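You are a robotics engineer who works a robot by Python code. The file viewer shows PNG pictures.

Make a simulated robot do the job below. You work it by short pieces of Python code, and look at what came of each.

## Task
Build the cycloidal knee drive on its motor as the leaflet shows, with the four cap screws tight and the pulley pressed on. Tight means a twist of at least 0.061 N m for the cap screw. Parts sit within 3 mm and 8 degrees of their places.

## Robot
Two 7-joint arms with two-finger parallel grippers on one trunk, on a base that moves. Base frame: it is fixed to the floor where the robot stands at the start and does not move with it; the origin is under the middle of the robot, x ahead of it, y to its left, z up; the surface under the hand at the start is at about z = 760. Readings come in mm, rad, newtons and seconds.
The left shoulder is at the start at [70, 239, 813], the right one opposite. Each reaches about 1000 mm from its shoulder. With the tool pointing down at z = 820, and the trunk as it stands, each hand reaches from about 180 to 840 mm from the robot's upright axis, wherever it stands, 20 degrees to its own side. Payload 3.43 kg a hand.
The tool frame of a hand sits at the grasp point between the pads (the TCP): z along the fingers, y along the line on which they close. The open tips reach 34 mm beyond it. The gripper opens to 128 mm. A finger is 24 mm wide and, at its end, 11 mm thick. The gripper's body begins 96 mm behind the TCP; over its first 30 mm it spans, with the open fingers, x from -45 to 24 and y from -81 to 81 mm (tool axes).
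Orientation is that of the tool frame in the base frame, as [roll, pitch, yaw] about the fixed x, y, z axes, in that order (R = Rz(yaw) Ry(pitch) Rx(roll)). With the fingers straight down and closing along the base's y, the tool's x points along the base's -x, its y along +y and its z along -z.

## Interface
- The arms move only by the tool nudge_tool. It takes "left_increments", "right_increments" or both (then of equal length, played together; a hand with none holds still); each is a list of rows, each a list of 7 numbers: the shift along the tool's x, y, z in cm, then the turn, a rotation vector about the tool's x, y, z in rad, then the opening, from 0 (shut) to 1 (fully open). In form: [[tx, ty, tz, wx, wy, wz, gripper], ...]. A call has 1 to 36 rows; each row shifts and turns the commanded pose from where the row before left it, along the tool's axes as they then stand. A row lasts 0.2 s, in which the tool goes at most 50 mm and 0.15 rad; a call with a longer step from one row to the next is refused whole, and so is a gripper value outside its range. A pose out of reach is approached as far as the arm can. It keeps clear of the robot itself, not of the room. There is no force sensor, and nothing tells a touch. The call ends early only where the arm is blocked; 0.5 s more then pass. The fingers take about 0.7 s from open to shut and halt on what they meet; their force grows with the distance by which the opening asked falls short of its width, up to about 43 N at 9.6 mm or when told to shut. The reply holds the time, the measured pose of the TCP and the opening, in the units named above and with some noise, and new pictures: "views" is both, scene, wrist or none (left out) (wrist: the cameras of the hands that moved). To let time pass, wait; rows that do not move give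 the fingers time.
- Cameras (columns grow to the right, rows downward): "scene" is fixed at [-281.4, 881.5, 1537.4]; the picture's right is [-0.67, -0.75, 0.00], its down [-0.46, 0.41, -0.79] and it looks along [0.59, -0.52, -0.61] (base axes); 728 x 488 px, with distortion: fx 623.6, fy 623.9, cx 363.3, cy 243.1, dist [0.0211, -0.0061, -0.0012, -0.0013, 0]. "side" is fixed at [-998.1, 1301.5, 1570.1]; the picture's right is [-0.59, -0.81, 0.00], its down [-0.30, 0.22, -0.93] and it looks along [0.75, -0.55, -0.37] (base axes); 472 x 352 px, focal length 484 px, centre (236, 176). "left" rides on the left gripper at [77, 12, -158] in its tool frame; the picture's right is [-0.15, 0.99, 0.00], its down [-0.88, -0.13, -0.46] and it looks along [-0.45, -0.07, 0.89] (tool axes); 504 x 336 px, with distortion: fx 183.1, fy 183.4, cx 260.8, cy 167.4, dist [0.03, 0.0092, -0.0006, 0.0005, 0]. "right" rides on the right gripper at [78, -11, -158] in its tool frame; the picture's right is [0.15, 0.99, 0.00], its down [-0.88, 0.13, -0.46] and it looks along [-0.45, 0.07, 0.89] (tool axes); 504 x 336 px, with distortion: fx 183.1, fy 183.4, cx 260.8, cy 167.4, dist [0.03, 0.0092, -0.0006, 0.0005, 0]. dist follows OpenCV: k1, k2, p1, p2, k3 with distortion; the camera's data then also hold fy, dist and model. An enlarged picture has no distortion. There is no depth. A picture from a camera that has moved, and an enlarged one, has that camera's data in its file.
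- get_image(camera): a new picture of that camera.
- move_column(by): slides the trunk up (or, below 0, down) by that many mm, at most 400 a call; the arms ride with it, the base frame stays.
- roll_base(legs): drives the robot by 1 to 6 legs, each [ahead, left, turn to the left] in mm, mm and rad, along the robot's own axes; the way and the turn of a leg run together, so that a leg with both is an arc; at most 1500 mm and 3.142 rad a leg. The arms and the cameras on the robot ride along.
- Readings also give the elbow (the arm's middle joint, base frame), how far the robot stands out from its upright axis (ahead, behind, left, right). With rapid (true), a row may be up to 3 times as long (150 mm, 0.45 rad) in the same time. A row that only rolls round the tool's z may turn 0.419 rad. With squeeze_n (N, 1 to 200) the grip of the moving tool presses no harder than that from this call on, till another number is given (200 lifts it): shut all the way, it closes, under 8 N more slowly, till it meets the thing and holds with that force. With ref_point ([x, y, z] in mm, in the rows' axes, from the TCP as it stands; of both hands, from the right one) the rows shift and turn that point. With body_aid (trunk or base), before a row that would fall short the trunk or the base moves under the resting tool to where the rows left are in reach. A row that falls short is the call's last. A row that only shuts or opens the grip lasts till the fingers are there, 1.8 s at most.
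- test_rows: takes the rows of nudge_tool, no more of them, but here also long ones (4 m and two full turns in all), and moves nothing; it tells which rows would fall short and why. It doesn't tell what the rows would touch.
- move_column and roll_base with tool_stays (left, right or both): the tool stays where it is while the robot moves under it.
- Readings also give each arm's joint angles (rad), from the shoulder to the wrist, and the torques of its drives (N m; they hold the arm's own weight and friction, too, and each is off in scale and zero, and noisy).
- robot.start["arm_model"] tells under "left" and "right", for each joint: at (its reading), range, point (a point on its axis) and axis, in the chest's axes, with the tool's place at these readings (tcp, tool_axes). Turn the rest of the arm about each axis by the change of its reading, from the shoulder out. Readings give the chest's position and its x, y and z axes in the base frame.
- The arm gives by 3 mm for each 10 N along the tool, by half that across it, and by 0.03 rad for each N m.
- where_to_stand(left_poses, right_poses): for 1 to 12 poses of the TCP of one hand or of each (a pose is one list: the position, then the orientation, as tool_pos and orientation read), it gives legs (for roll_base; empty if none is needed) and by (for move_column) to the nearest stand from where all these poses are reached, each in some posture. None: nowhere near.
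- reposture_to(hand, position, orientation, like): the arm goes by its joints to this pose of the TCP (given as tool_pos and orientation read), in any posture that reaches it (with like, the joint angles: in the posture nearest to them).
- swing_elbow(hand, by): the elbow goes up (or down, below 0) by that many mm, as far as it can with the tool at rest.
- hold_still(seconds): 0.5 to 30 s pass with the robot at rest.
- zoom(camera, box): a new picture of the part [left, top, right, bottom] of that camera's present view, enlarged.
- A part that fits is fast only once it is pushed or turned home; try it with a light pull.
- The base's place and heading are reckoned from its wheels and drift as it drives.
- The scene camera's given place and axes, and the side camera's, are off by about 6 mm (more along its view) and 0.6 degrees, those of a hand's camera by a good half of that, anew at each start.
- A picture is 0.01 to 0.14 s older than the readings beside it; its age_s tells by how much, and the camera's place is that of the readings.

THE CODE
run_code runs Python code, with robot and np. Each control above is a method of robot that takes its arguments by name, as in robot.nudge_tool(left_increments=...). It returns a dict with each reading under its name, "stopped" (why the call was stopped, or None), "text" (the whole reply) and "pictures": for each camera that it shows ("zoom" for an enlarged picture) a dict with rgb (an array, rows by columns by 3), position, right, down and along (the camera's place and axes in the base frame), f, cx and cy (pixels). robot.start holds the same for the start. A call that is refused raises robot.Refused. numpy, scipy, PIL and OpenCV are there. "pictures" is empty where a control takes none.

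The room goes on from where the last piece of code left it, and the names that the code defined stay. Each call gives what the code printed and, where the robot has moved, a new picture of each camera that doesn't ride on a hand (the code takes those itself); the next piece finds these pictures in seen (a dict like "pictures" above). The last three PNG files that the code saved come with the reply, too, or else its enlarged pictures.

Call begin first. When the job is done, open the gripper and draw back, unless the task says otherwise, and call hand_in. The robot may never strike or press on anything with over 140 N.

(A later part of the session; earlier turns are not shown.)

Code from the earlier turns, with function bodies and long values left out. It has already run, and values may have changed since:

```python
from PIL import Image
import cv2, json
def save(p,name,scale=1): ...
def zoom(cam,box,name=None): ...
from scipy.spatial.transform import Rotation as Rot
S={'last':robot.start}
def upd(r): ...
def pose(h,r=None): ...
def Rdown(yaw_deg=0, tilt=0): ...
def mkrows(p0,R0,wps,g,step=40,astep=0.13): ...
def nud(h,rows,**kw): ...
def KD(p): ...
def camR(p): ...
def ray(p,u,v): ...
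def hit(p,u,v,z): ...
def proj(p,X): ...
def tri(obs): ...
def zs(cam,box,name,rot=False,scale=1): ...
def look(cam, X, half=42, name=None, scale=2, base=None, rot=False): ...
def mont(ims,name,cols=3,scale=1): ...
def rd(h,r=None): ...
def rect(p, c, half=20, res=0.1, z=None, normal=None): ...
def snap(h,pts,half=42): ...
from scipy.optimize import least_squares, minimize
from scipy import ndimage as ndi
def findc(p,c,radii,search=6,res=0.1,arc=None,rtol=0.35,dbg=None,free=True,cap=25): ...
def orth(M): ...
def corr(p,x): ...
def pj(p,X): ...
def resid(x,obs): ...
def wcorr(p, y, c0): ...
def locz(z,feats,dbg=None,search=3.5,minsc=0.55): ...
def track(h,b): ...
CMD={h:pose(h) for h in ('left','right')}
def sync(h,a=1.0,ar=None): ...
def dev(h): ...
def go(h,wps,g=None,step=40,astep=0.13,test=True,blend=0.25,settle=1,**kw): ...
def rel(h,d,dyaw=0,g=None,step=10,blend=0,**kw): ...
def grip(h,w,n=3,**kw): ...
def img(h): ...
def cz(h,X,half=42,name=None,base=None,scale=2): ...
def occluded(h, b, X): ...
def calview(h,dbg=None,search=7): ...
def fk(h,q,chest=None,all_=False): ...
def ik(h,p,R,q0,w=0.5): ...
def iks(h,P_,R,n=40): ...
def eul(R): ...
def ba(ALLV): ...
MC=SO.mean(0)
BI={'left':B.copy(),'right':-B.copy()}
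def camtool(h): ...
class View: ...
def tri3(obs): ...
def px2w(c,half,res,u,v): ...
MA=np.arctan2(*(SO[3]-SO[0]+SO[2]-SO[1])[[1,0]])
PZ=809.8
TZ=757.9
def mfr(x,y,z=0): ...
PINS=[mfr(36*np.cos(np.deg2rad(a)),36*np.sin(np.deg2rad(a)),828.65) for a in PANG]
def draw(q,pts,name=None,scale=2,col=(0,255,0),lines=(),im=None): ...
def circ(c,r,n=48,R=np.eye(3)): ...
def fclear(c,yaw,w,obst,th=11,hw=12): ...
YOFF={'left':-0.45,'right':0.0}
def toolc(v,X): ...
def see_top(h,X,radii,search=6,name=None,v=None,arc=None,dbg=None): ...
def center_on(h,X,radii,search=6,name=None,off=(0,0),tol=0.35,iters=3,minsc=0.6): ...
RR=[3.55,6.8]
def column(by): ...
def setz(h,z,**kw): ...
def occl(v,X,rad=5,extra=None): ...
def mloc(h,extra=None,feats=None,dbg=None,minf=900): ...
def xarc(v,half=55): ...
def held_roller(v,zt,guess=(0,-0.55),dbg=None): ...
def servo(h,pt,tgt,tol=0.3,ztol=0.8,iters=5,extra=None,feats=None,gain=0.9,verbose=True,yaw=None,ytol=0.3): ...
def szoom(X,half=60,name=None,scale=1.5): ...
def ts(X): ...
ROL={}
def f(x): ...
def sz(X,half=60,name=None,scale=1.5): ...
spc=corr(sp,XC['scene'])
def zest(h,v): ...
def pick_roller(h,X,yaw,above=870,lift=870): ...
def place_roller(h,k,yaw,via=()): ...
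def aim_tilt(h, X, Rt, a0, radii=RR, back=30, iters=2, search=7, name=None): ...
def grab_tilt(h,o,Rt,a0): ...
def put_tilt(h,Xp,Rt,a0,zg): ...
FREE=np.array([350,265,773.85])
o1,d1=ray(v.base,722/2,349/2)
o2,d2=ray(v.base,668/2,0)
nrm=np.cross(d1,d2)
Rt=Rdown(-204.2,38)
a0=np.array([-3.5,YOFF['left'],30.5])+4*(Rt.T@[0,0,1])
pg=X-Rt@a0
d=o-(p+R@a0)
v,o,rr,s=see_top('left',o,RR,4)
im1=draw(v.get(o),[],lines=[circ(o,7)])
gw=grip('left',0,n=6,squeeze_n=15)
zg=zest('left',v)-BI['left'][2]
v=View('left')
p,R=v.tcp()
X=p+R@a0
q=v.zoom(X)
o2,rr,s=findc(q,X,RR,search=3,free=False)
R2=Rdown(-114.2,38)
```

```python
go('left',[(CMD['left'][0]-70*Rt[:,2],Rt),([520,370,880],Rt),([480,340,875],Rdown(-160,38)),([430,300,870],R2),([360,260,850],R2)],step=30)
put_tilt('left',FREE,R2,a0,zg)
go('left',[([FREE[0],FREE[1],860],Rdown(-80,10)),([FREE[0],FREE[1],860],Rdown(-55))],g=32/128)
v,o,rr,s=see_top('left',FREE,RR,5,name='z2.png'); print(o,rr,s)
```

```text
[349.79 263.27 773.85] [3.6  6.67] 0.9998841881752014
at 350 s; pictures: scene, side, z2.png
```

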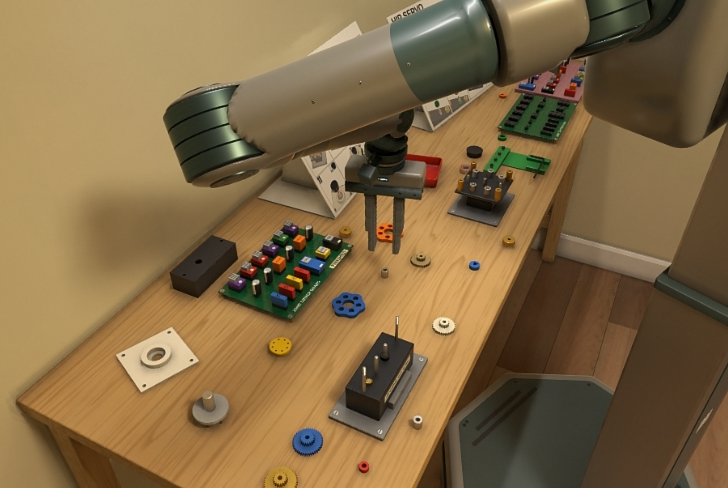

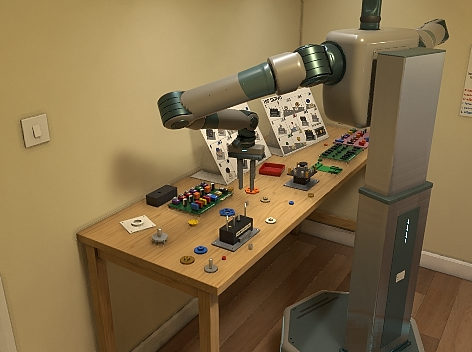

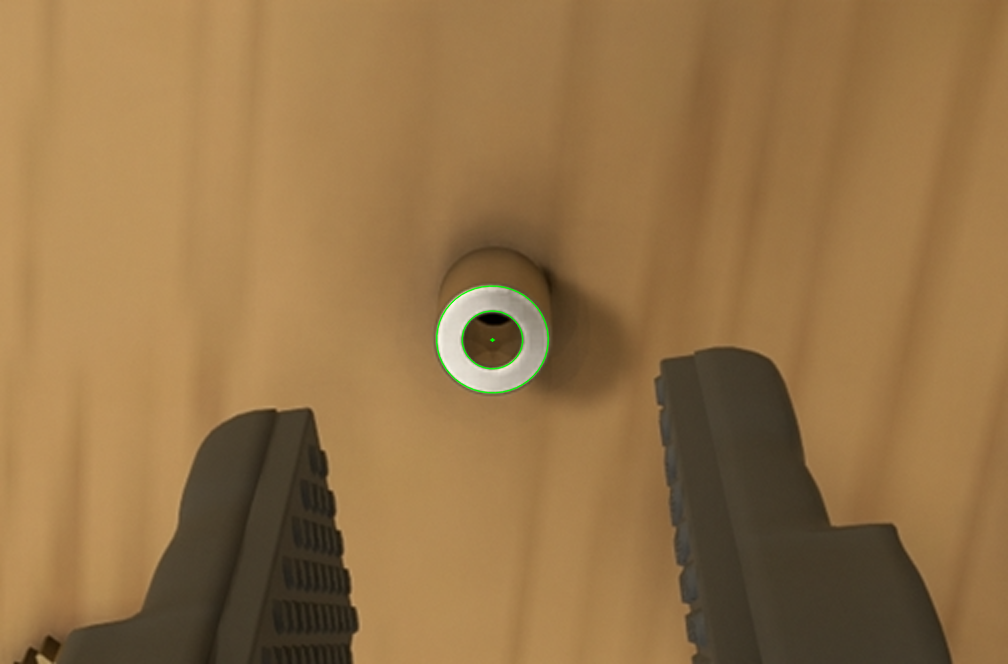

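```python
im0=pick_roller('left',o,-55,above=850)
ims=place_roller('left',2,-55,via=[([400,150,910],Rdown(-55))])
mont([im0,*ims],'m.png',3,0.55)
print(ROL['r5'],S['last']['trunk travel left (down, up)'])
```

```text
centre [348.56 264.89 773.85] [3.61 6.62] 0.99 tcp [349.64 265.5  824.39] d [-0.64 -0.28  0.  ]
 centre [350.   263.27 773.85] [3.67 6.71] 1.0 tcp [350.11 263.83 827.18] d [ 0.33 -0.25  0.  ]
 at grasp [ 0.43  0.78 26.88] 0.9971489310264587
 held 13.3 [-0.22 -0.72 26.86] [-0.4  -0.46 42.66] 0.85 0.96
 held [-0.26 -0.46 26.86] [-0.4  -0.46 42.66] 0.95 0.54
  servo n 3 0.029 d [-1.64  0.31 -3.41] 0
  servo n 3 0.007 d [0.38 0.19 0.61] 0
  servo n 3 0.008 d [0.45 0.03 0.76] 0
  servo n 3 0.014 d [ 0.24  0.17 -0.25] 0
 on pin [-0.26 -0.62 26.86] 0.96 [-0.23 -0.28 -3.19]
 seated [ 0.18 -0.11 -2.85] [3.63 6.7 ] 1.0
[ 77.68 456.89 773.85] [-803.0, 137.0]
at 369 s; pictures: scene, side, m.png
```

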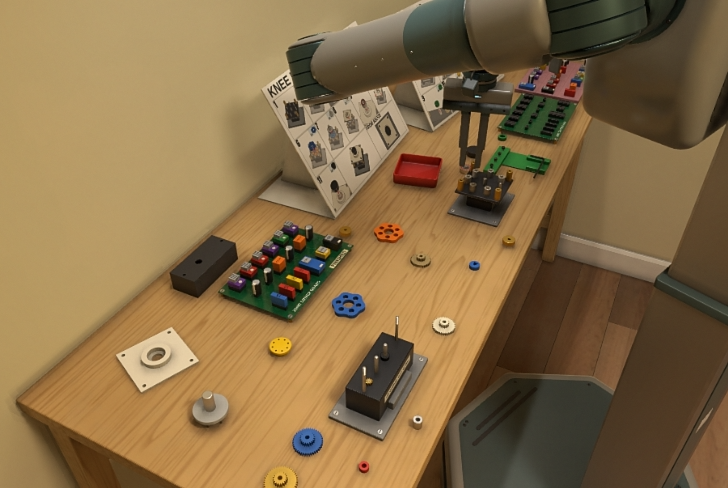

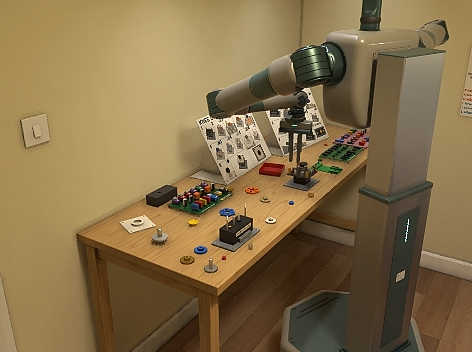

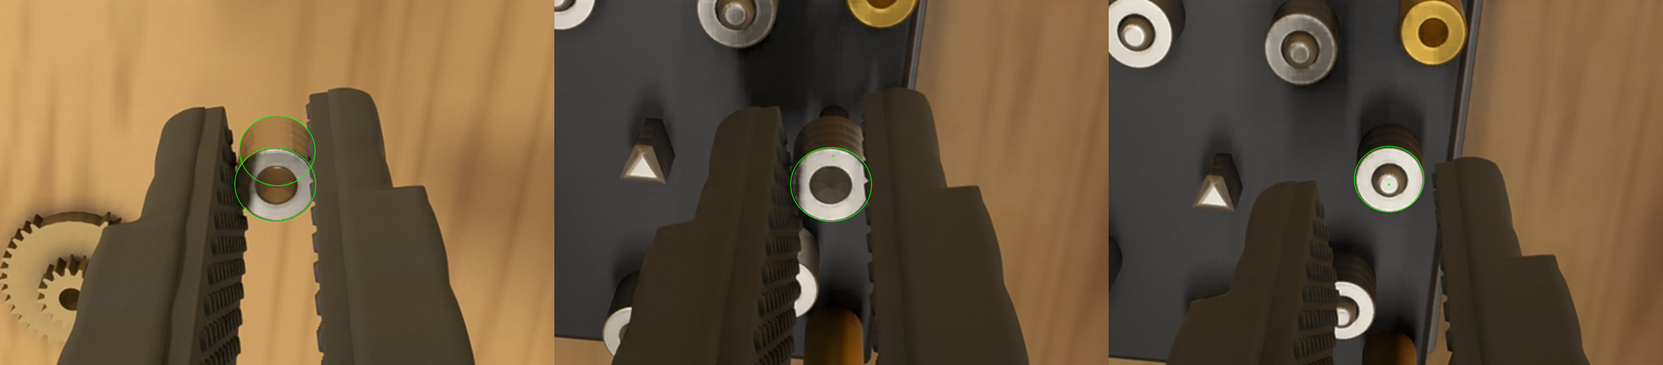

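```python
go('left',[([400,50,930],Rdown(-40)),([400,300,930],Rdown(0))],g=32/128)
column(100)
go('left',[([300,560,930],Rdown(21)),([120,590,920],Rdown(21)),([78,470,900],Rdown(21))])
print(S['last']['left_joint angles'],S['last']['left_elbow'])
im0=pick_roller('left',ROL['r5'],21,above=870,lift=890)
Image.fromarray(im0).save('z1.png')
```

```text
col [3.9, -0.3, 1420.6] (array([-2.08, -0.77,  0.55]), array([ 0.16, -0.1 ,  0.15])) (array([ 0.49, -0.63,  0.91]), array([-0.1 ,  0.12, -0.01]))
[0.777, 1.632, -2.3, 2.337, 0.07, -0.726, 1.845] [55.2, 669.6, 1411.8]
 centre [ 76.72 455.51 773.85] [3.57 6.68] 0.99 tcp [ 77.38 456.71 825.45] d [-0.85 -0.68  0.  ]
 centre [ 76.21 455.38 773.85] [3.57 6.69] 0.99 tcp [ 75.6  456.18 825.91] d [ 0.42 -0.28  0.  ]
 at grasp [-0.6   0.04 27.81] 0.9689545035362244
 held 13.2 [-0.78 -0.37 27.76] [-1.   -0.51 43.56] 0.9 1.0
at 385 s; pictures: scene, side, z1.png
```

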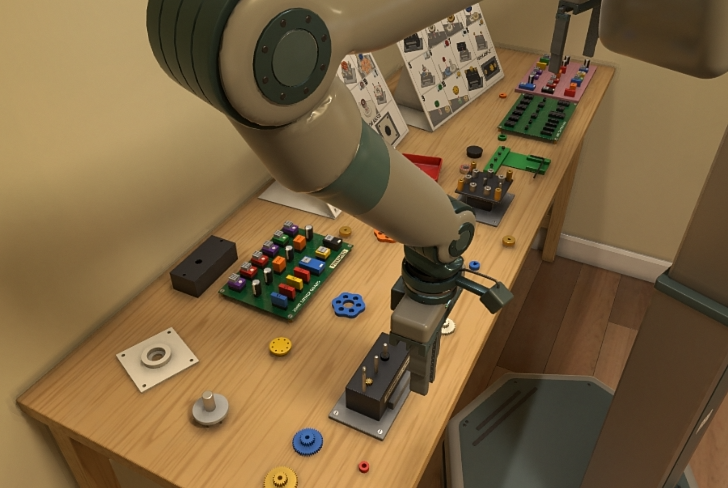

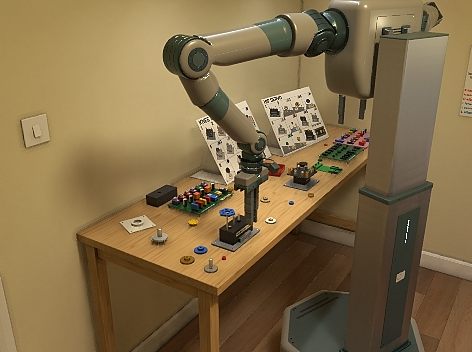

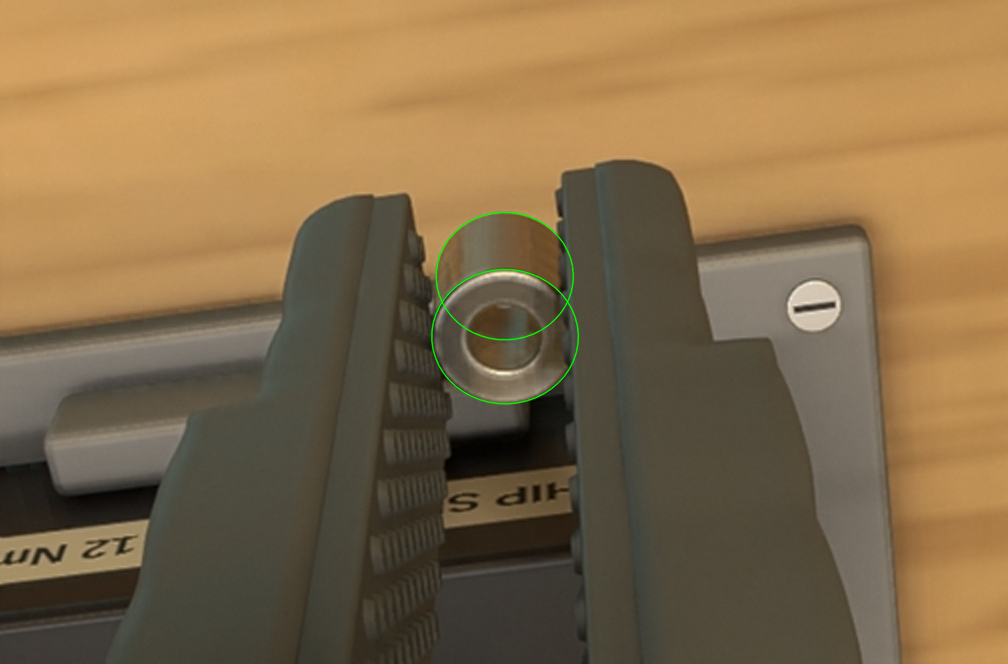

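```python
go('left',[([78,480,925],Rdown(21)),([120,590,930],Rdown(21)),([300,560,930],Rdown(21)),([420,300,930],Rdown(-20))],step=35)
column(-100)
ims=place_roller('left',5,-80,via=[([400,100,920],Rdown(-70))])
go('left',[([MC[0]+10,MC[1]+50,900],Rdown(-65))],g=1.0)
v=mloc('left'); q=v.zoom(MC,80,'z1.png')
mont([*ims],'m.png',2,0.7)
for k in range(7):
    o,rr,s=findc(v.get(PINS[k]),[*PINS[k][:2],PZ+16],RR,search=2); print(k,o-PINS[k],round(s,2))
```

```text
col [3.4, -2.0, 1320.6] (array([-0.42, -1.27,  1.8 ]), array([-0.17,  0.15, -0.07])) (array([1.49, 0.55, 1.27]), array([ 0.07, -0.07, -0.  ]))
 held [-0.74 -0.44 27.76] [-0.92 -0.54 43.56] 0.92 0.67
  servo n 3 0.01 d [ 0.62  1.73 -2.84] 0
  servo n 3 0.01 d [0.52 0.6  0.32] 0
  servo n 3 0.015 d [-0.33  0.12  0.67] 0
  servo n 3 0.019 d [ 0.04 -0.12  0.25] 0
 on pin [-0.73 -0.43 27.76] 0.9 [ 0.22 -0.11 -3.23]
 seated [ 0.26 -0.13 -2.85] [3.64 6.73] 1.0
0 [ 0.25 -0.07 -2.85] 0.99
1 [ 0.1   0.1  -2.85] 0.99
2 [ 0.2  -0.17 -2.85] 1.0
3 [-0.11 -0.11 -2.85] 1.0
4 [-0.11 -0.14 -2.85] 1.0
5 [ 0.29 -0.1  -2.85] 0.99
6 [-0.14 -0.2  -2.85] 0.99
at 406 s; pictures: scene, side, z1.png, m.png
```

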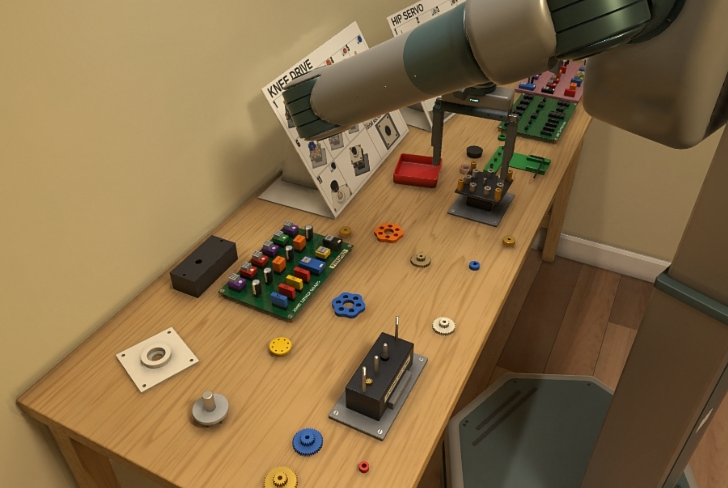

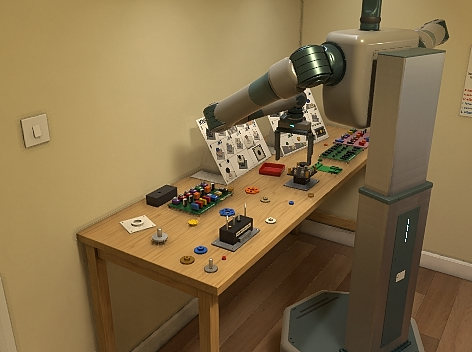

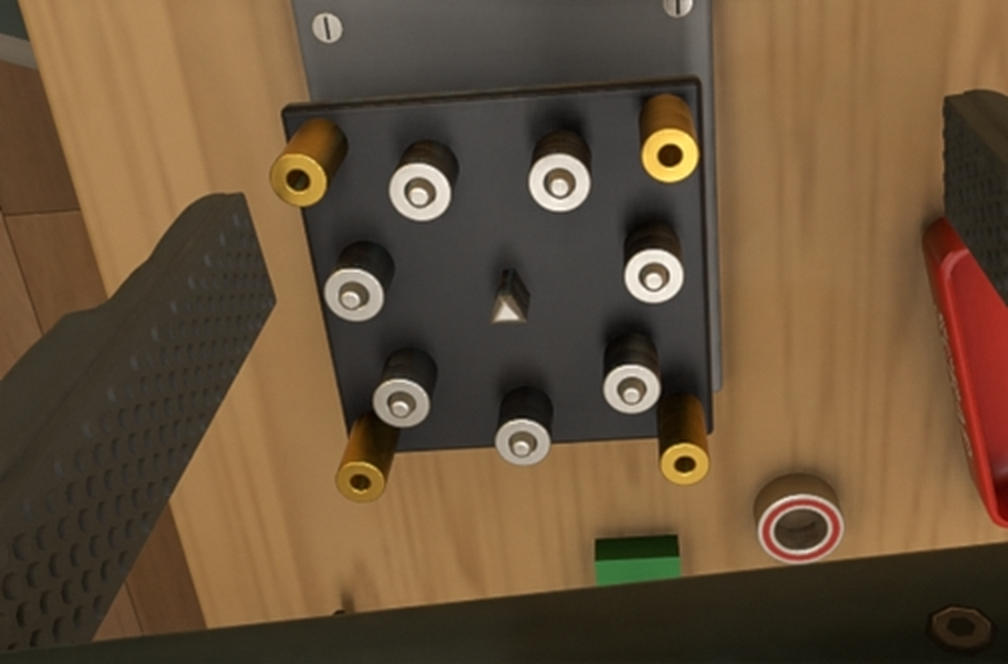

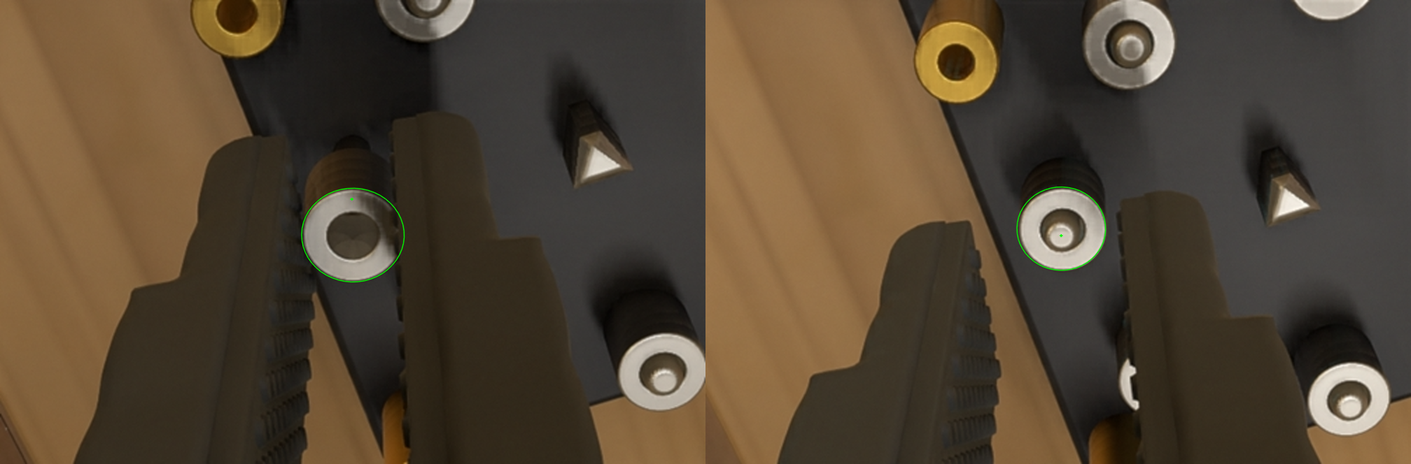

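```python
go('left',[([400,150,940],Rdown(-40)),([400,330,950],Rdown(0))])
sync('right',0.5)
X=np.array([679.3,-509.5,766])
go('right',[([600,-470,960],Rdown(21)),([X[0],X[1],850],Rdown(21))],g=40/128,settle=2)
v,o,rr,s=see_top('right',X,[10.],12,name='z1.png'); print(o,rr,s,S['last']['right_joint angles']); save(v.raw,'r.png',2)
Image.fromarray(rect(v.get(o,14),o,13,0.04)).save('m.png')
```

```text
Traceback (most recent call last):
  File "code60", line 5, in <module>
    go('right',[([600,-470,960],Rdown(21)),([X[0],X[1],850],Rdown(21))],g=40/128,settle=2)
    ~~^^^^^^^^^^^^^^^^^^^^^^^^^^^^^^^^^^^^^^^^^^^^^^^^^^^^^^^^^^^^^^^^^^^^^^^^^^^^^^^^^^^^
  File "code20", line 16, in go
    raise RuntimeError('TEST: '+t)
RuntimeError: TEST: right hand would fall short: row 6, 7, 8, 9 (row 6: joint 7 at its end (1 is at the shoulder); short by 13.0 mm and 0.017 rad; another posture of the arm reaches the last pose; with body_aid the robot looks for a place from which the rows are in reach)
at 408 s; pictures: scene, side
```

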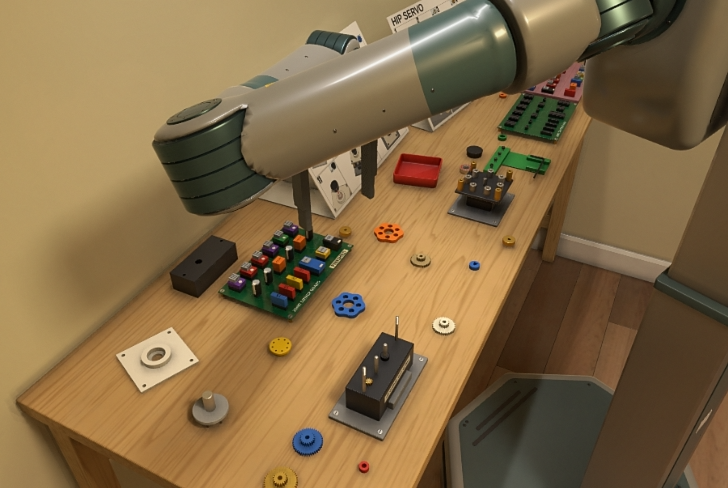

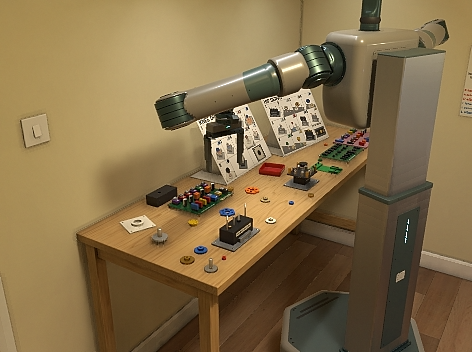

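```python
go('right',[([600,-470,960],Rdown(-50)),([X[0],X[1],850],Rdown(-50))],g=40/128,settle=2)
v,o,rr,s=see_top('right',X,[10.],12,name='z1.png'); print(o,rr,s,S['last']['right_joint angles']); save(v.raw,'r.png',2)
Image.fromarray(rect(v.get(o,14),o,13,0.04)).save('m.png')
```

```text
[ 679.31 -513.97  766.  ] [9.92] 0.9856619238853455 [1.405, 0.801, -2.021, 1.011, -1.356, 1.025, -2.086]
at 412 s; pictures: scene, side, z1.png, r.png, m.png
```

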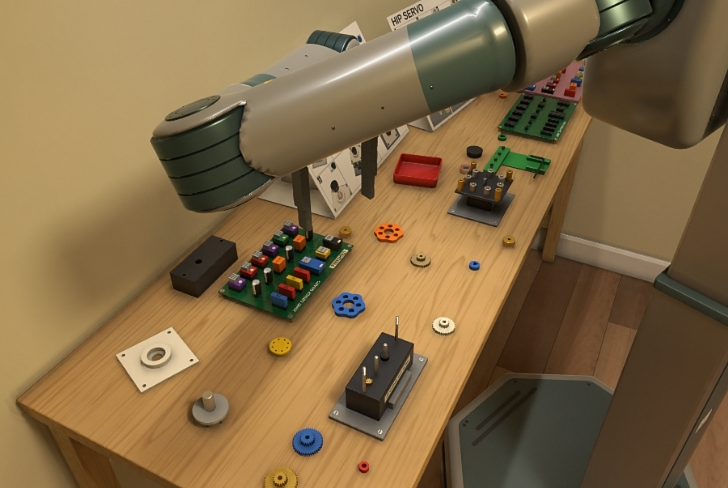

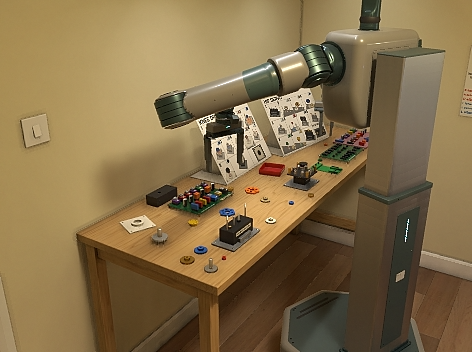

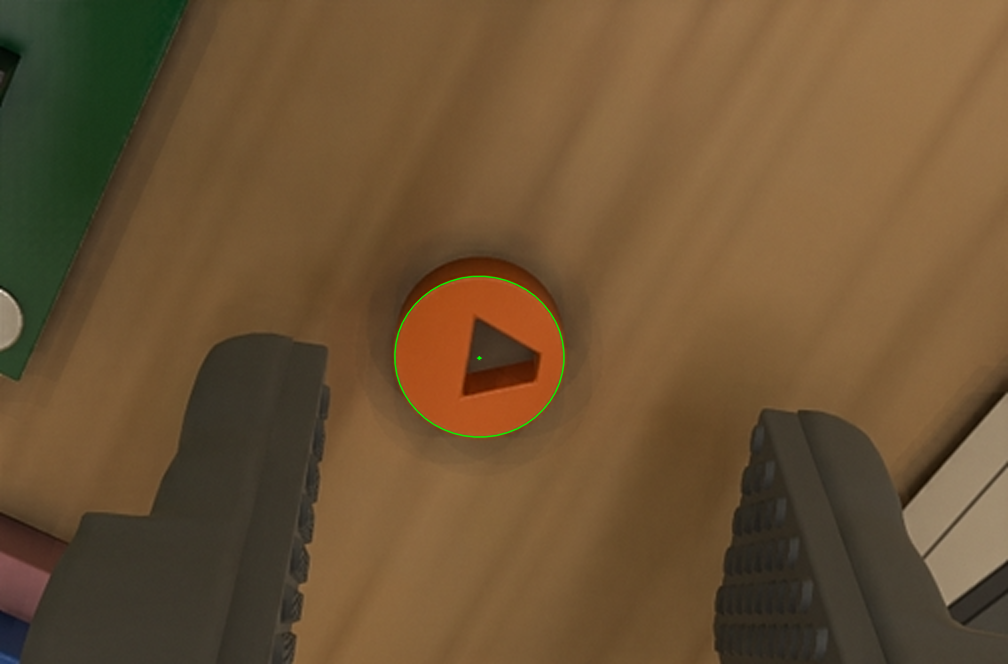

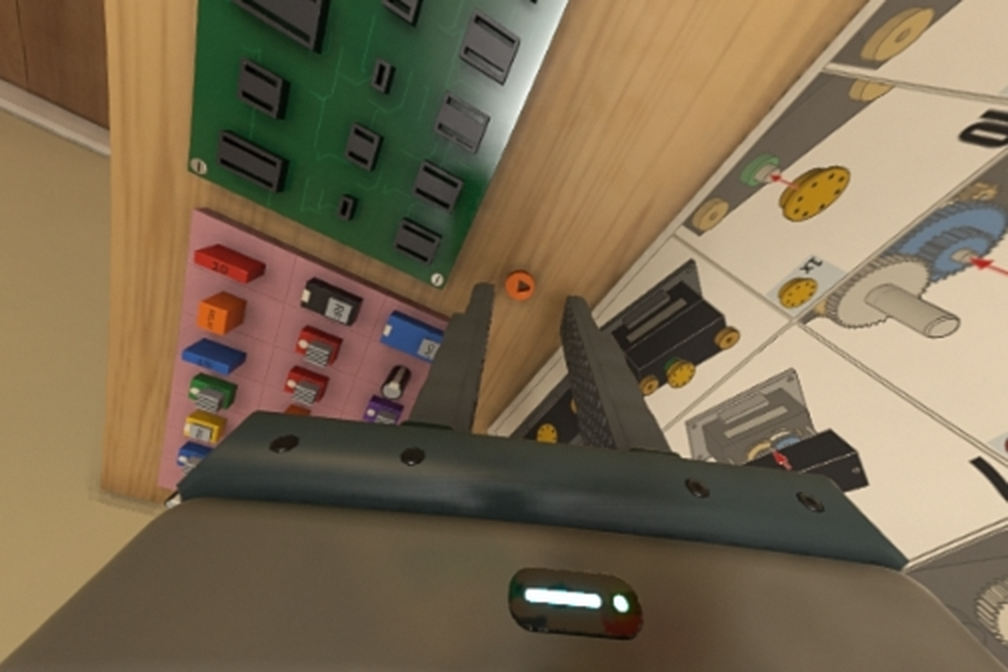

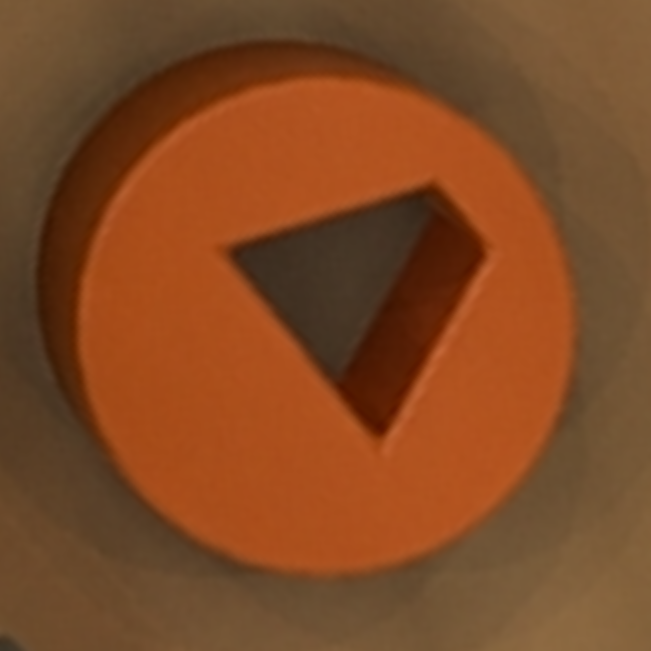

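```python
def poly_t(P_,ds=0.35,trim=0.7,g=0):
    T=[]; P_=np.array(P_,float)
    for i in range(len(P_)):
        a,b=P_[i],P_[(i+1)%len(P_)]; L=np.linalg.norm(b-a); d=(b-a)/L; n=np.array([d[1],-d[0]])
        for s in np.arange(trim,L-trim+1e-6,ds): T.append([*(a+d*s),*n,g])
    return np.array(T)
def circ_t(c,r,n=48,g=0):
    t=np.linspace(0,2*np.pi,n,endpoint=False)
    return np.c_[c[0]+r*np.cos(t),c[1]+r*np.sin(t),np.cos(t),np.sin(t),np.full(n,g)]
def fitT(q,c,T,th0=0,thr=0,search=1.5,res=0.08,tol=0.5,mask=None,dbg=None,dth=2,size=400,offw=0.02):
    """fit template T (x,y,nx,ny,group) in plane z=c[2]; returns centre, angle(deg), offsets per group, score"""
    half=np.hypot(T[:,0],T[:,1]).max()+search+1.5
    im=rect(q,c,half,res).astype(np.float32); m=(im.shape[0]-1)/2
    sig=max(1.0,0.6*np.linalg.norm(np.array(c)-q['position'])/q['f']/res)
    g=cv2.GaussianBlur(im,(0,0),sig); gx=cv2.Sobel(g,cv2.CV_32F,1,0,ksize=3)/8*sig; gy=-cv2.Sobel(g,cv2.CV_32F,0,1,ksize=3)/8*sig
    A=(gx*gx).sum(2);B_=(gx*gy).sum(2);C=(gy*gy).sum(2)
    def xf(th):
        R=np.array([[np.cos(th),-np.sin(th)],[np.sin(th),np.cos(th)]]); return T[:,:2]@R.T,T[:,2:4]@R.T
    def ed(P_,N,tan=False):
        co=[m-P_[...,1]/res,m+P_[...,0]/res]
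        a,b,cc=[ndi.map_coordinates(Q,co,order=1) for Q in (A,B_,C)]
        nx,ny=N[...,0],N[...,1]; e=np.sqrt(np.maximum(a*nx*nx+2*b*nx*ny+cc*ny*ny,0))
        if tan: e=np.maximum(e-np.sqrt(np.maximum(a*ny*ny-2*b*nx*ny+cc*nx*nx,0)),0)
        return e
    best=(-1,)
    gs=np.arange(-search,search+1e-6,0.2); GX,GY=np.meshgrid(gs,gs); Gp=np.stack([GX.ravel(),GY.ravel()],1)
    sub=slice(None,None,max(1,len(T)//150))
    for th in np.deg2rad(np.arange(th0-thr,th0+thr+1e-6,dth)):
        P_,N=xf(th); e=np.tanh(ed(Gp[:,None]+P_[None,sub],N[None,sub],True)/5).mean(1); j=e.argmax()
        if e[j]>best[0]: best=(e[j],th,Gp[j])
    sc,th,t=best; ng=int(T[:,4].max())+1; gi=T[:,4].astype(int); x=np.r_[t,th,np.zeros(ng)]
    for it in range(3):
        P_,N=xf(x[2]); P_=P_+x[:2]+N*x[3:][gi][:,None]
        d=np.arange(-tol,tol+1e-6,0.02); e=ed(P_[:,None]+N[:,None]*d[None,:,None],N[:,None])
        j=e.argmax(1); em=e.max(1); ok=(j>0)&(j<len(d)-1)&(em>1.2)
        if mask is not None: ok&=np.array([mask(np.array([c[0]+a,c[1]+b,c[2]])) for a,b in P_])
        E_=P_+N*d[j][:,None]; w=np.minimum(em,6)/6*ok
        def f(y):
            P2,N2=xf(y[2]); return np.r_[(((E_-P2-y[:2])*N2).sum(1)-y[3:][gi])*w,offw*y[3:]]
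        x=least_squares(f,x,loss='cauchy',f_scale=0.06).x
    inl=(np.abs(f(x)[:len(T)])<0.15*np.maximum(w,1e-9))&ok
    if dbg is not None:
        v_=np.ascontiguousarray(im.astype(np.uint8)); k=size/v_.shape[0]; v_=cv2.resize(v_,(size,size),interpolation=cv2.INTER_AREA)
        P_,N=xf(x[2]); P_=P_+x[:2]+N*x[3:][gi][:,None]
        for (a,b),o_ in zip(P_,inl): cv2.circle(v_,(int(round(((m+a/res+.5)*k-.5)*4)),int(round(((m-b/res+.5)*k-.5)*4))),3,(0,255,0) if o_ else (255,255,255),-1,cv2.LINE_AA,2)
        dbg.append(v_)
    return np.array([c[0]+x[0],c[1]+x[1],c[2]]),np.rad2deg(x[2]),x[3:],float(inl.mean())
SH=np.array([(-4.5,-3),(4.5,-3),(1.5,4.5),(-1.5,4.5)])
TH=poly_t(SH); TH[:,:2]+=TH[:,2:4]*0.3
dbg=[]; q=v.get(o,14)
hc,ha,off,s=fitT(q,o,TH,0,180,search=3,dbg=dbg,dth=3); print(hc,ha,off+0.3,s)
e=Rot.from_euler('z',-ha,degrees=True).apply(o-hc); print('cam centre in hole frame',e)
mont(dbg,'m.png',1)
for uv in [(600,305),(860,8),(490,428)]: print(ts(hit(v.base,uv[0]/2,uv[1]/2,TZ)))
print(ts(o),ts(hit(v.base,447/2,292/2,766)))
```

```text
[ 680.93 -512.72  766.  ] -51.2068335045155 [0.4] 0.9701492537313433
cam centre in hole frame [-0.04 -2.05  0.  ]
[ 512.8  -709.96  757.9 ]
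[ 539.28 -514.84  757.9 ]
[ 490.69 -853.2   757.9 ]
[ 452.28 -721.85  766.  ] [ 408.93 -749.04  766.  ]
at 412 s; pictures: m.png
```

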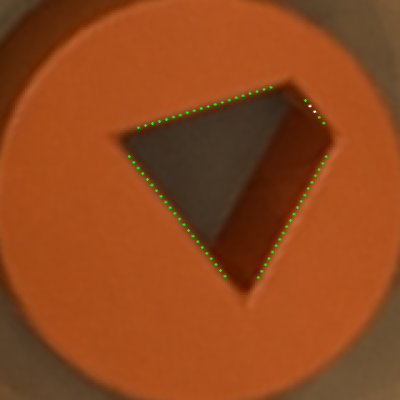

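```python
grip('right',34,n=3); setz('right',825,step=15,settle=2)
v,o=center_on('right',o,[10.],search=3,iters=2)
sync('right',0.3,0.2); setz('right',795.8,step=8,settle=2)
v,o,rr,s=see_top('right',o,[10.],3); t=toolc(v,o); print(t,s,rr,zest('right',v)); zs_=[zest('right',v)]
if abs(t[1])>0.7: rel('right',v.tcp()[1]@[0,t[1],0],settle=2)
gw=grip('right',0,n=6,squeeze_n=15)
v=View('right'); zs_.append(zest('right',v)); zt=np.mean(zs_)-765.9; print(gw,zs_,zt)
setz('right',830,step=10,settle=2)
def held_cam(v,zt,ecc,th0,thr=6,guess=(0,0),dbg=None):
    p,R=v.tcp(); yaw=np.rad2deg(np.arctan2(-R[1,0],-R[0,0]))
    X=p+R@[guess[0],guess[1],zt]; q=v.get(X,14)
    o,rr,s0_=findc(q,X,[10.],search=2.5,free=False,dbg=dbg)
    Xh=o-Rot.from_euler('z',th0+yaw,degrees=True).apply([0,ecc,0])
    hc,ha,off,s=fitT(q,Xh,TH,th0+yaw,thr,search=1.0,dbg=dbg,size=300)
    return toolc(v,o),toolc(v,hc),ha-yaw,off[0]+0.3,s0_,s
dbg=[]; v=View('right'); res_=held_cam(v,zt,-2,-1.2,dbg=dbg); print(res_)
mont(dbg,'m.png',2); draw(v.c(v.zs[-1]),[],'z1.png');
```

```text
centre [ 679.86 -513.15  766.  ] [9.9] 0.96 tcp [ 678.25 -506.34  826.52] d [ 1.6  -6.81  0.  ]
 centre [ 679.29 -513.16  766.  ] [9.87] 0.95 tcp [ 679.4  -512.82  825.49] d [-0.11 -0.34  0.  ]
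[ 0.75  0.06 30.26] 0.8592989444732666 [9.85] 796.0263924096918
18.8 [np.float64(796.0263924096918), np.float64(796.7629963518137)] 30.494694380752776
(array([ 0.41,  0.1 , 30.5 ]), array([ 0.58,  2.2 , 30.5 ]), np.float64(-0.7218093416898057), np.float64(0.48209002893842123), 0.5033981204032898, 0.8955223880597015)
at 420 s; pictures: scene, side, m.png, z1.png
```

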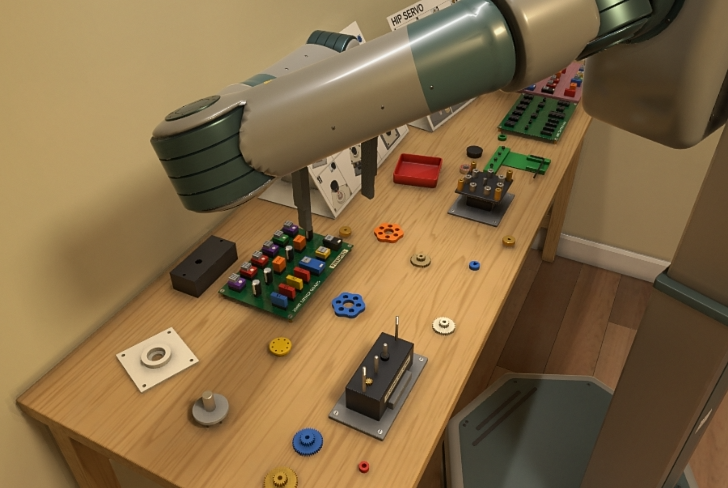

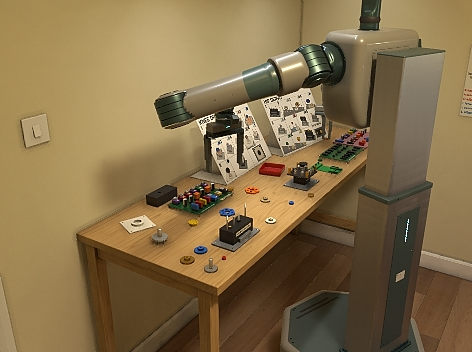

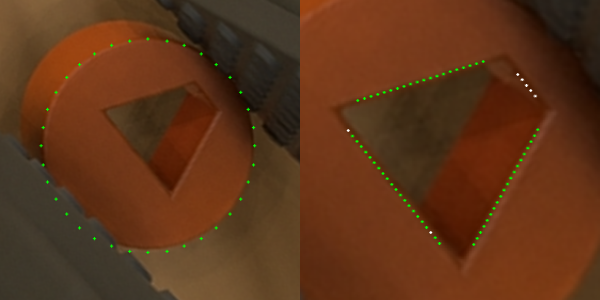

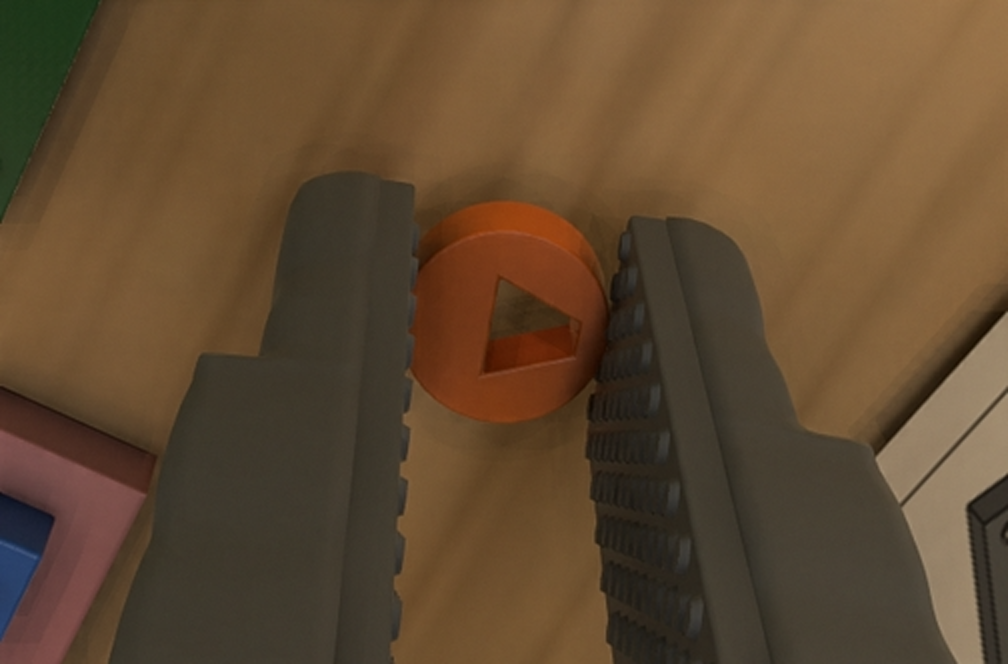

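```python
MAd=np.rad2deg(MA); STOP=825.7
yaw=MAd+0.9
go('right',[([640,-490,900],Rdown(-50)),([450,-250,910],Rdown(-10)),([MC[0],MC[1]-2,900],Rdown(yaw)),([MC[0],MC[1]-2,STOP+38.5+7],Rdown(yaw))],step=30,settle=2)
dbg=[]; v=mloc('right'); res_=held_cam(v,zt,-2,-0.9,dbg=dbg); print(res_,v.n,v.shift)
oc,hc,ha=res_[:3]
pt=np.array([hc[0],hc[1],zt+8]); yaw=MAd-ha
v,d=servo('right',pt,[MC[0],MC[1],STOP+1.5],tol=0.25,yaw=Rdown(yaw),ytol=0.5,iters=7,gain=0.8)
p,R=v.tcp(); print('tilt',np.rad2deg(R[:2,2]))
q=v.get(p+R@oc,14); draw(q,[],'z1.png',lines=[[mfr(*SH[i%4],STOP-1.4) for i in range(5)]]); mont(dbg,'m.png',2)
z=sz([MC[0],MC[1],830],60); Image.fromarray(z['rgb']).crop((214,120,514,360)).resize((1200,960),Image.LANCZOS).save('z2.png')
```

```text
(array([ 0.71,  0.19, 30.49]), array([ 0.51,  2.29, 30.5 ]), np.float64(0.16392548104690619), np.float64(0.3405632651864688), 0.5930904746055603, 0.8059701492537313) 2 [-0.13 -0.12 -0.87]
  servo n 2 0.009 d [ 1.39 -0.97 -6.16] -0.94
  servo n 2 0.004 d [ 0.61  0.82 -0.03] 0.03
  servo n 2 0.002 d [0.55 0.03 0.24] 0.07
  servo n 2 0.003 d [ 0.34 -0.07  0.66] -0.01
  servo n 2 0.005 d [ 0.07 -0.22  0.35] -0.03
tilt [0.17 0.27]
at 428 s; pictures: scene, side, z1.png, m.png, z2.png
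```

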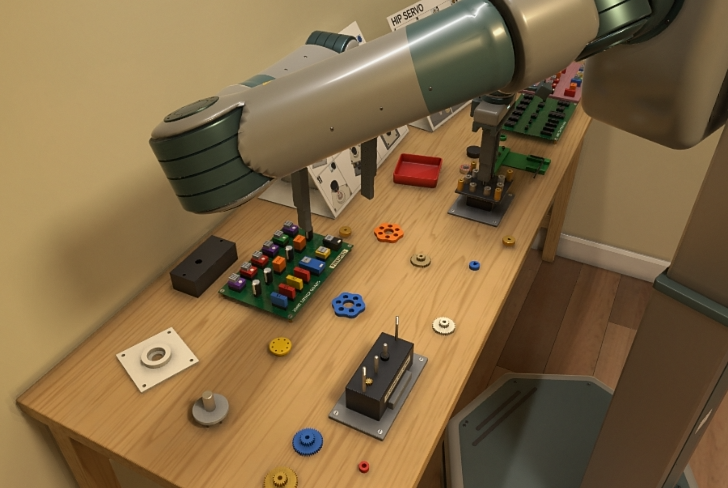

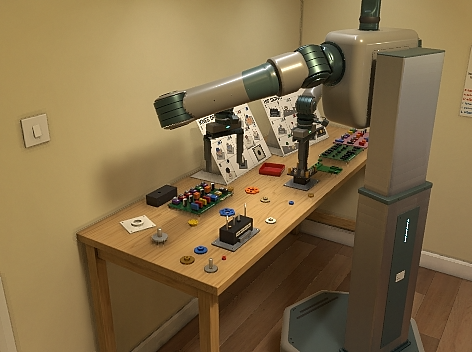

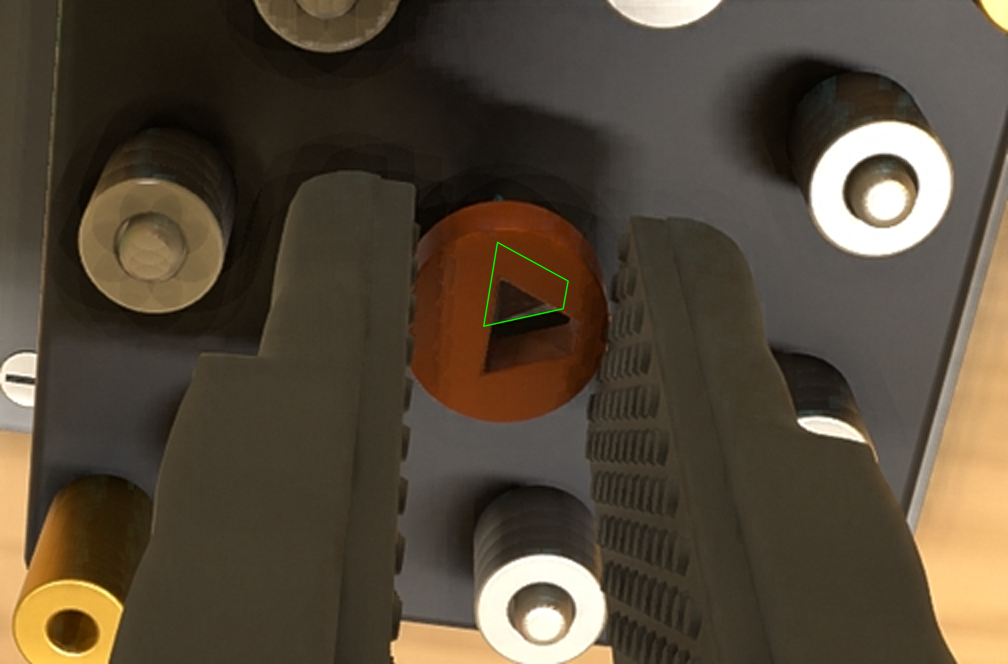

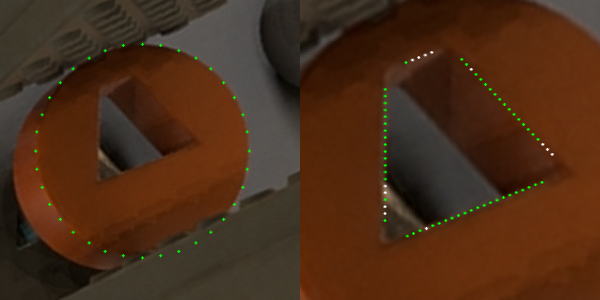

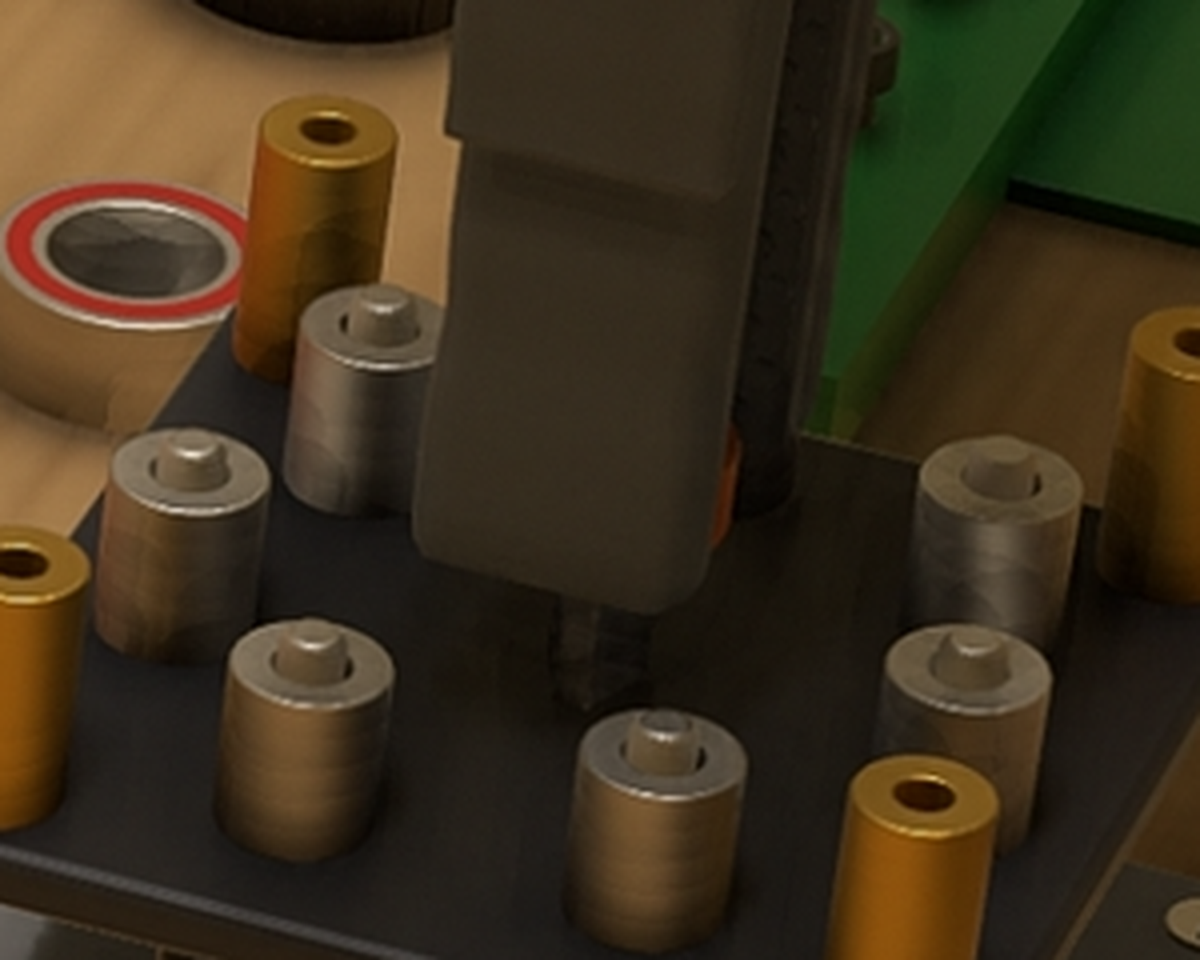

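```python
rel('right',[0,-0.1,-5.5],step=1.2,settle=2)
dbg=[]; v=mloc('right'); res_=held_cam(v,zt,-2,-0.3,dbg=dbg); p,R=v.tcp(); e=p+R@pt-[MC[0],MC[1],STOP]; print(res_,e)
im1=draw(v.get(p+R@oc,14),[],lines=[[mfr(*SH[i%4],STOP-1.4) for i in range(5)]])
if e[2]<-2.5 and np.linalg.norm(res_[1]-hc)<0.5:
    rel('right',[-e[0]*.5,-e[1]*.5,-6],step=1.5,settle=2)
    v=mloc('right'); res_=held_cam(v,zt,-2,-0.3,dbg=dbg); p,R=v.tcp(); e=p+R@pt-[MC[0],MC[1],STOP]; print(res_,e)
im2=draw(v.get(p+R@oc,14),[],lines=[[mfr(*SH[i%4],STOP-1.4) for i in range(5)]])
mont([im1,im2],'m.png',2,0.8)
```

```text
(array([ 0.71,  0.16, 30.49]), array([ 0.54,  2.45, 30.5 ]), np.float64(-0.5708137606057413), np.float64(0.24272225747040163), 0.6072688698768616, 0.7164179104477612) [ 0.05 -0.39 -4.1 ]
(array([ 0.62,  0.23, 30.49]), array([ 0.59,  2.24, 30.5 ]), np.float64(-0.596254301309866), np.float64(0.30066465733878306), 0.7107256054878235, 0.6865671641791045) [-0.02 -0.16 -9.77]
at 431 s; pictures: scene, side, m.png
```

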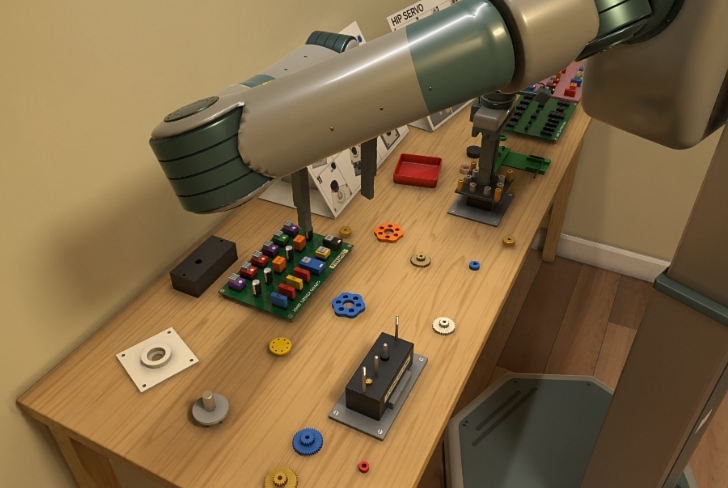

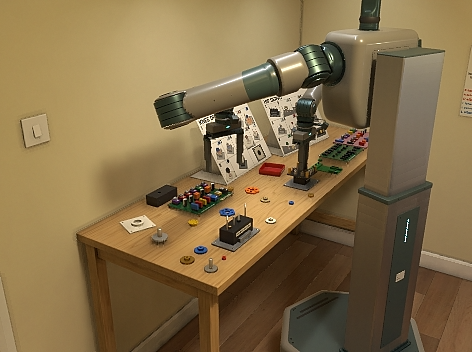

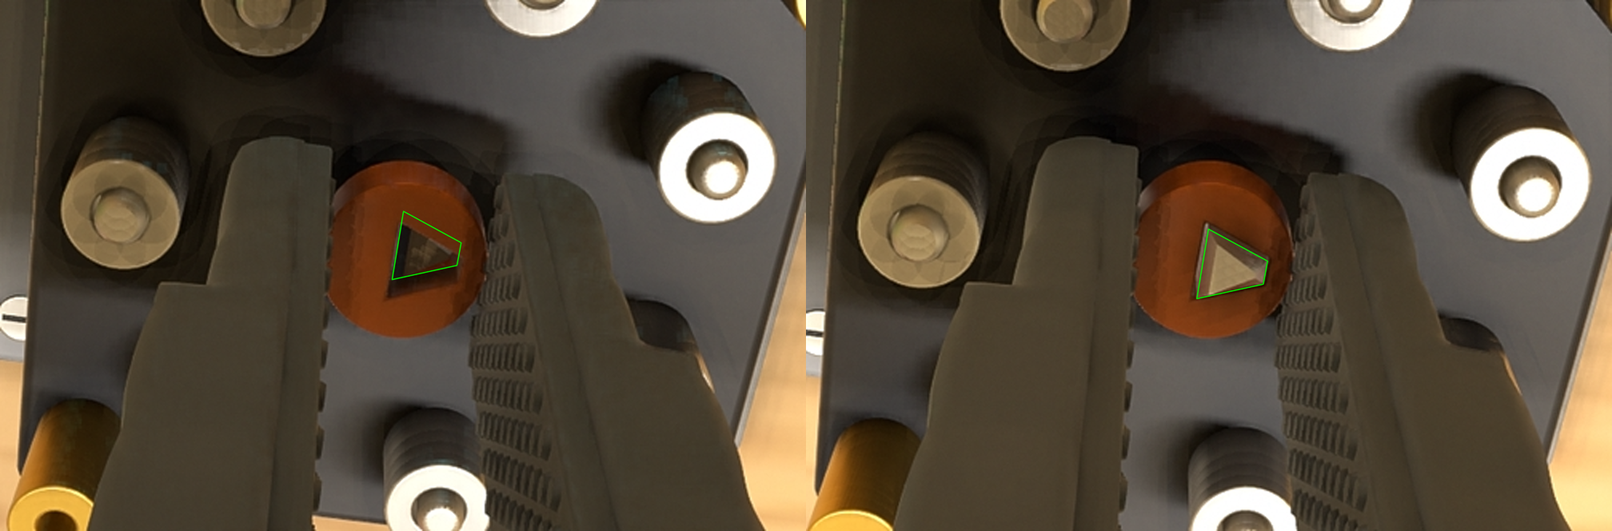

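```python
rel('right',[0,0,-5.7],step=1.5,settle=2)
v=mloc('right'); p,R=v.tcp(); print(p+R@pt-[MC[0],MC[1],PZ])
grip('right',24,n=4); setz('right',885,step=8)
grip('right',90,n=3)
obs=[];OC=mfr(0,-2,PZ+8);dbg=[]
for yaw_ in (21,-70,-160):
    go('right',[([MC[0],MC[1],890],Rdown(yaw_))],settle=2)
    v=mloc('right'); q=v.get(OC,14); o,rr,s=findc(q,OC,[10.],search=2.5,dbg=dbg); obs.append((q,o)); print(v.n,o-OC,rr,s)
OC,e=tri3(obs); print(OC,OC-mfr(0,-2,PZ+8),e); mont(dbg,'m.png',3)
```

```text
[0.09 0.23 1.  ]
4 [0.22 0.28 0.  ] [9.98] 0.9825055599212646
4 [0.22 0.23 0.  ] [9.92] 0.9996448159217834
4 [0.14 0.25 0.  ] [9.99] 0.9966569542884827
[377.34 -54.52 817.93] [0.18 0.27 0.13] [0.01 0.02 0.01]
at 444 s; pictures: scene, side, m.png
```

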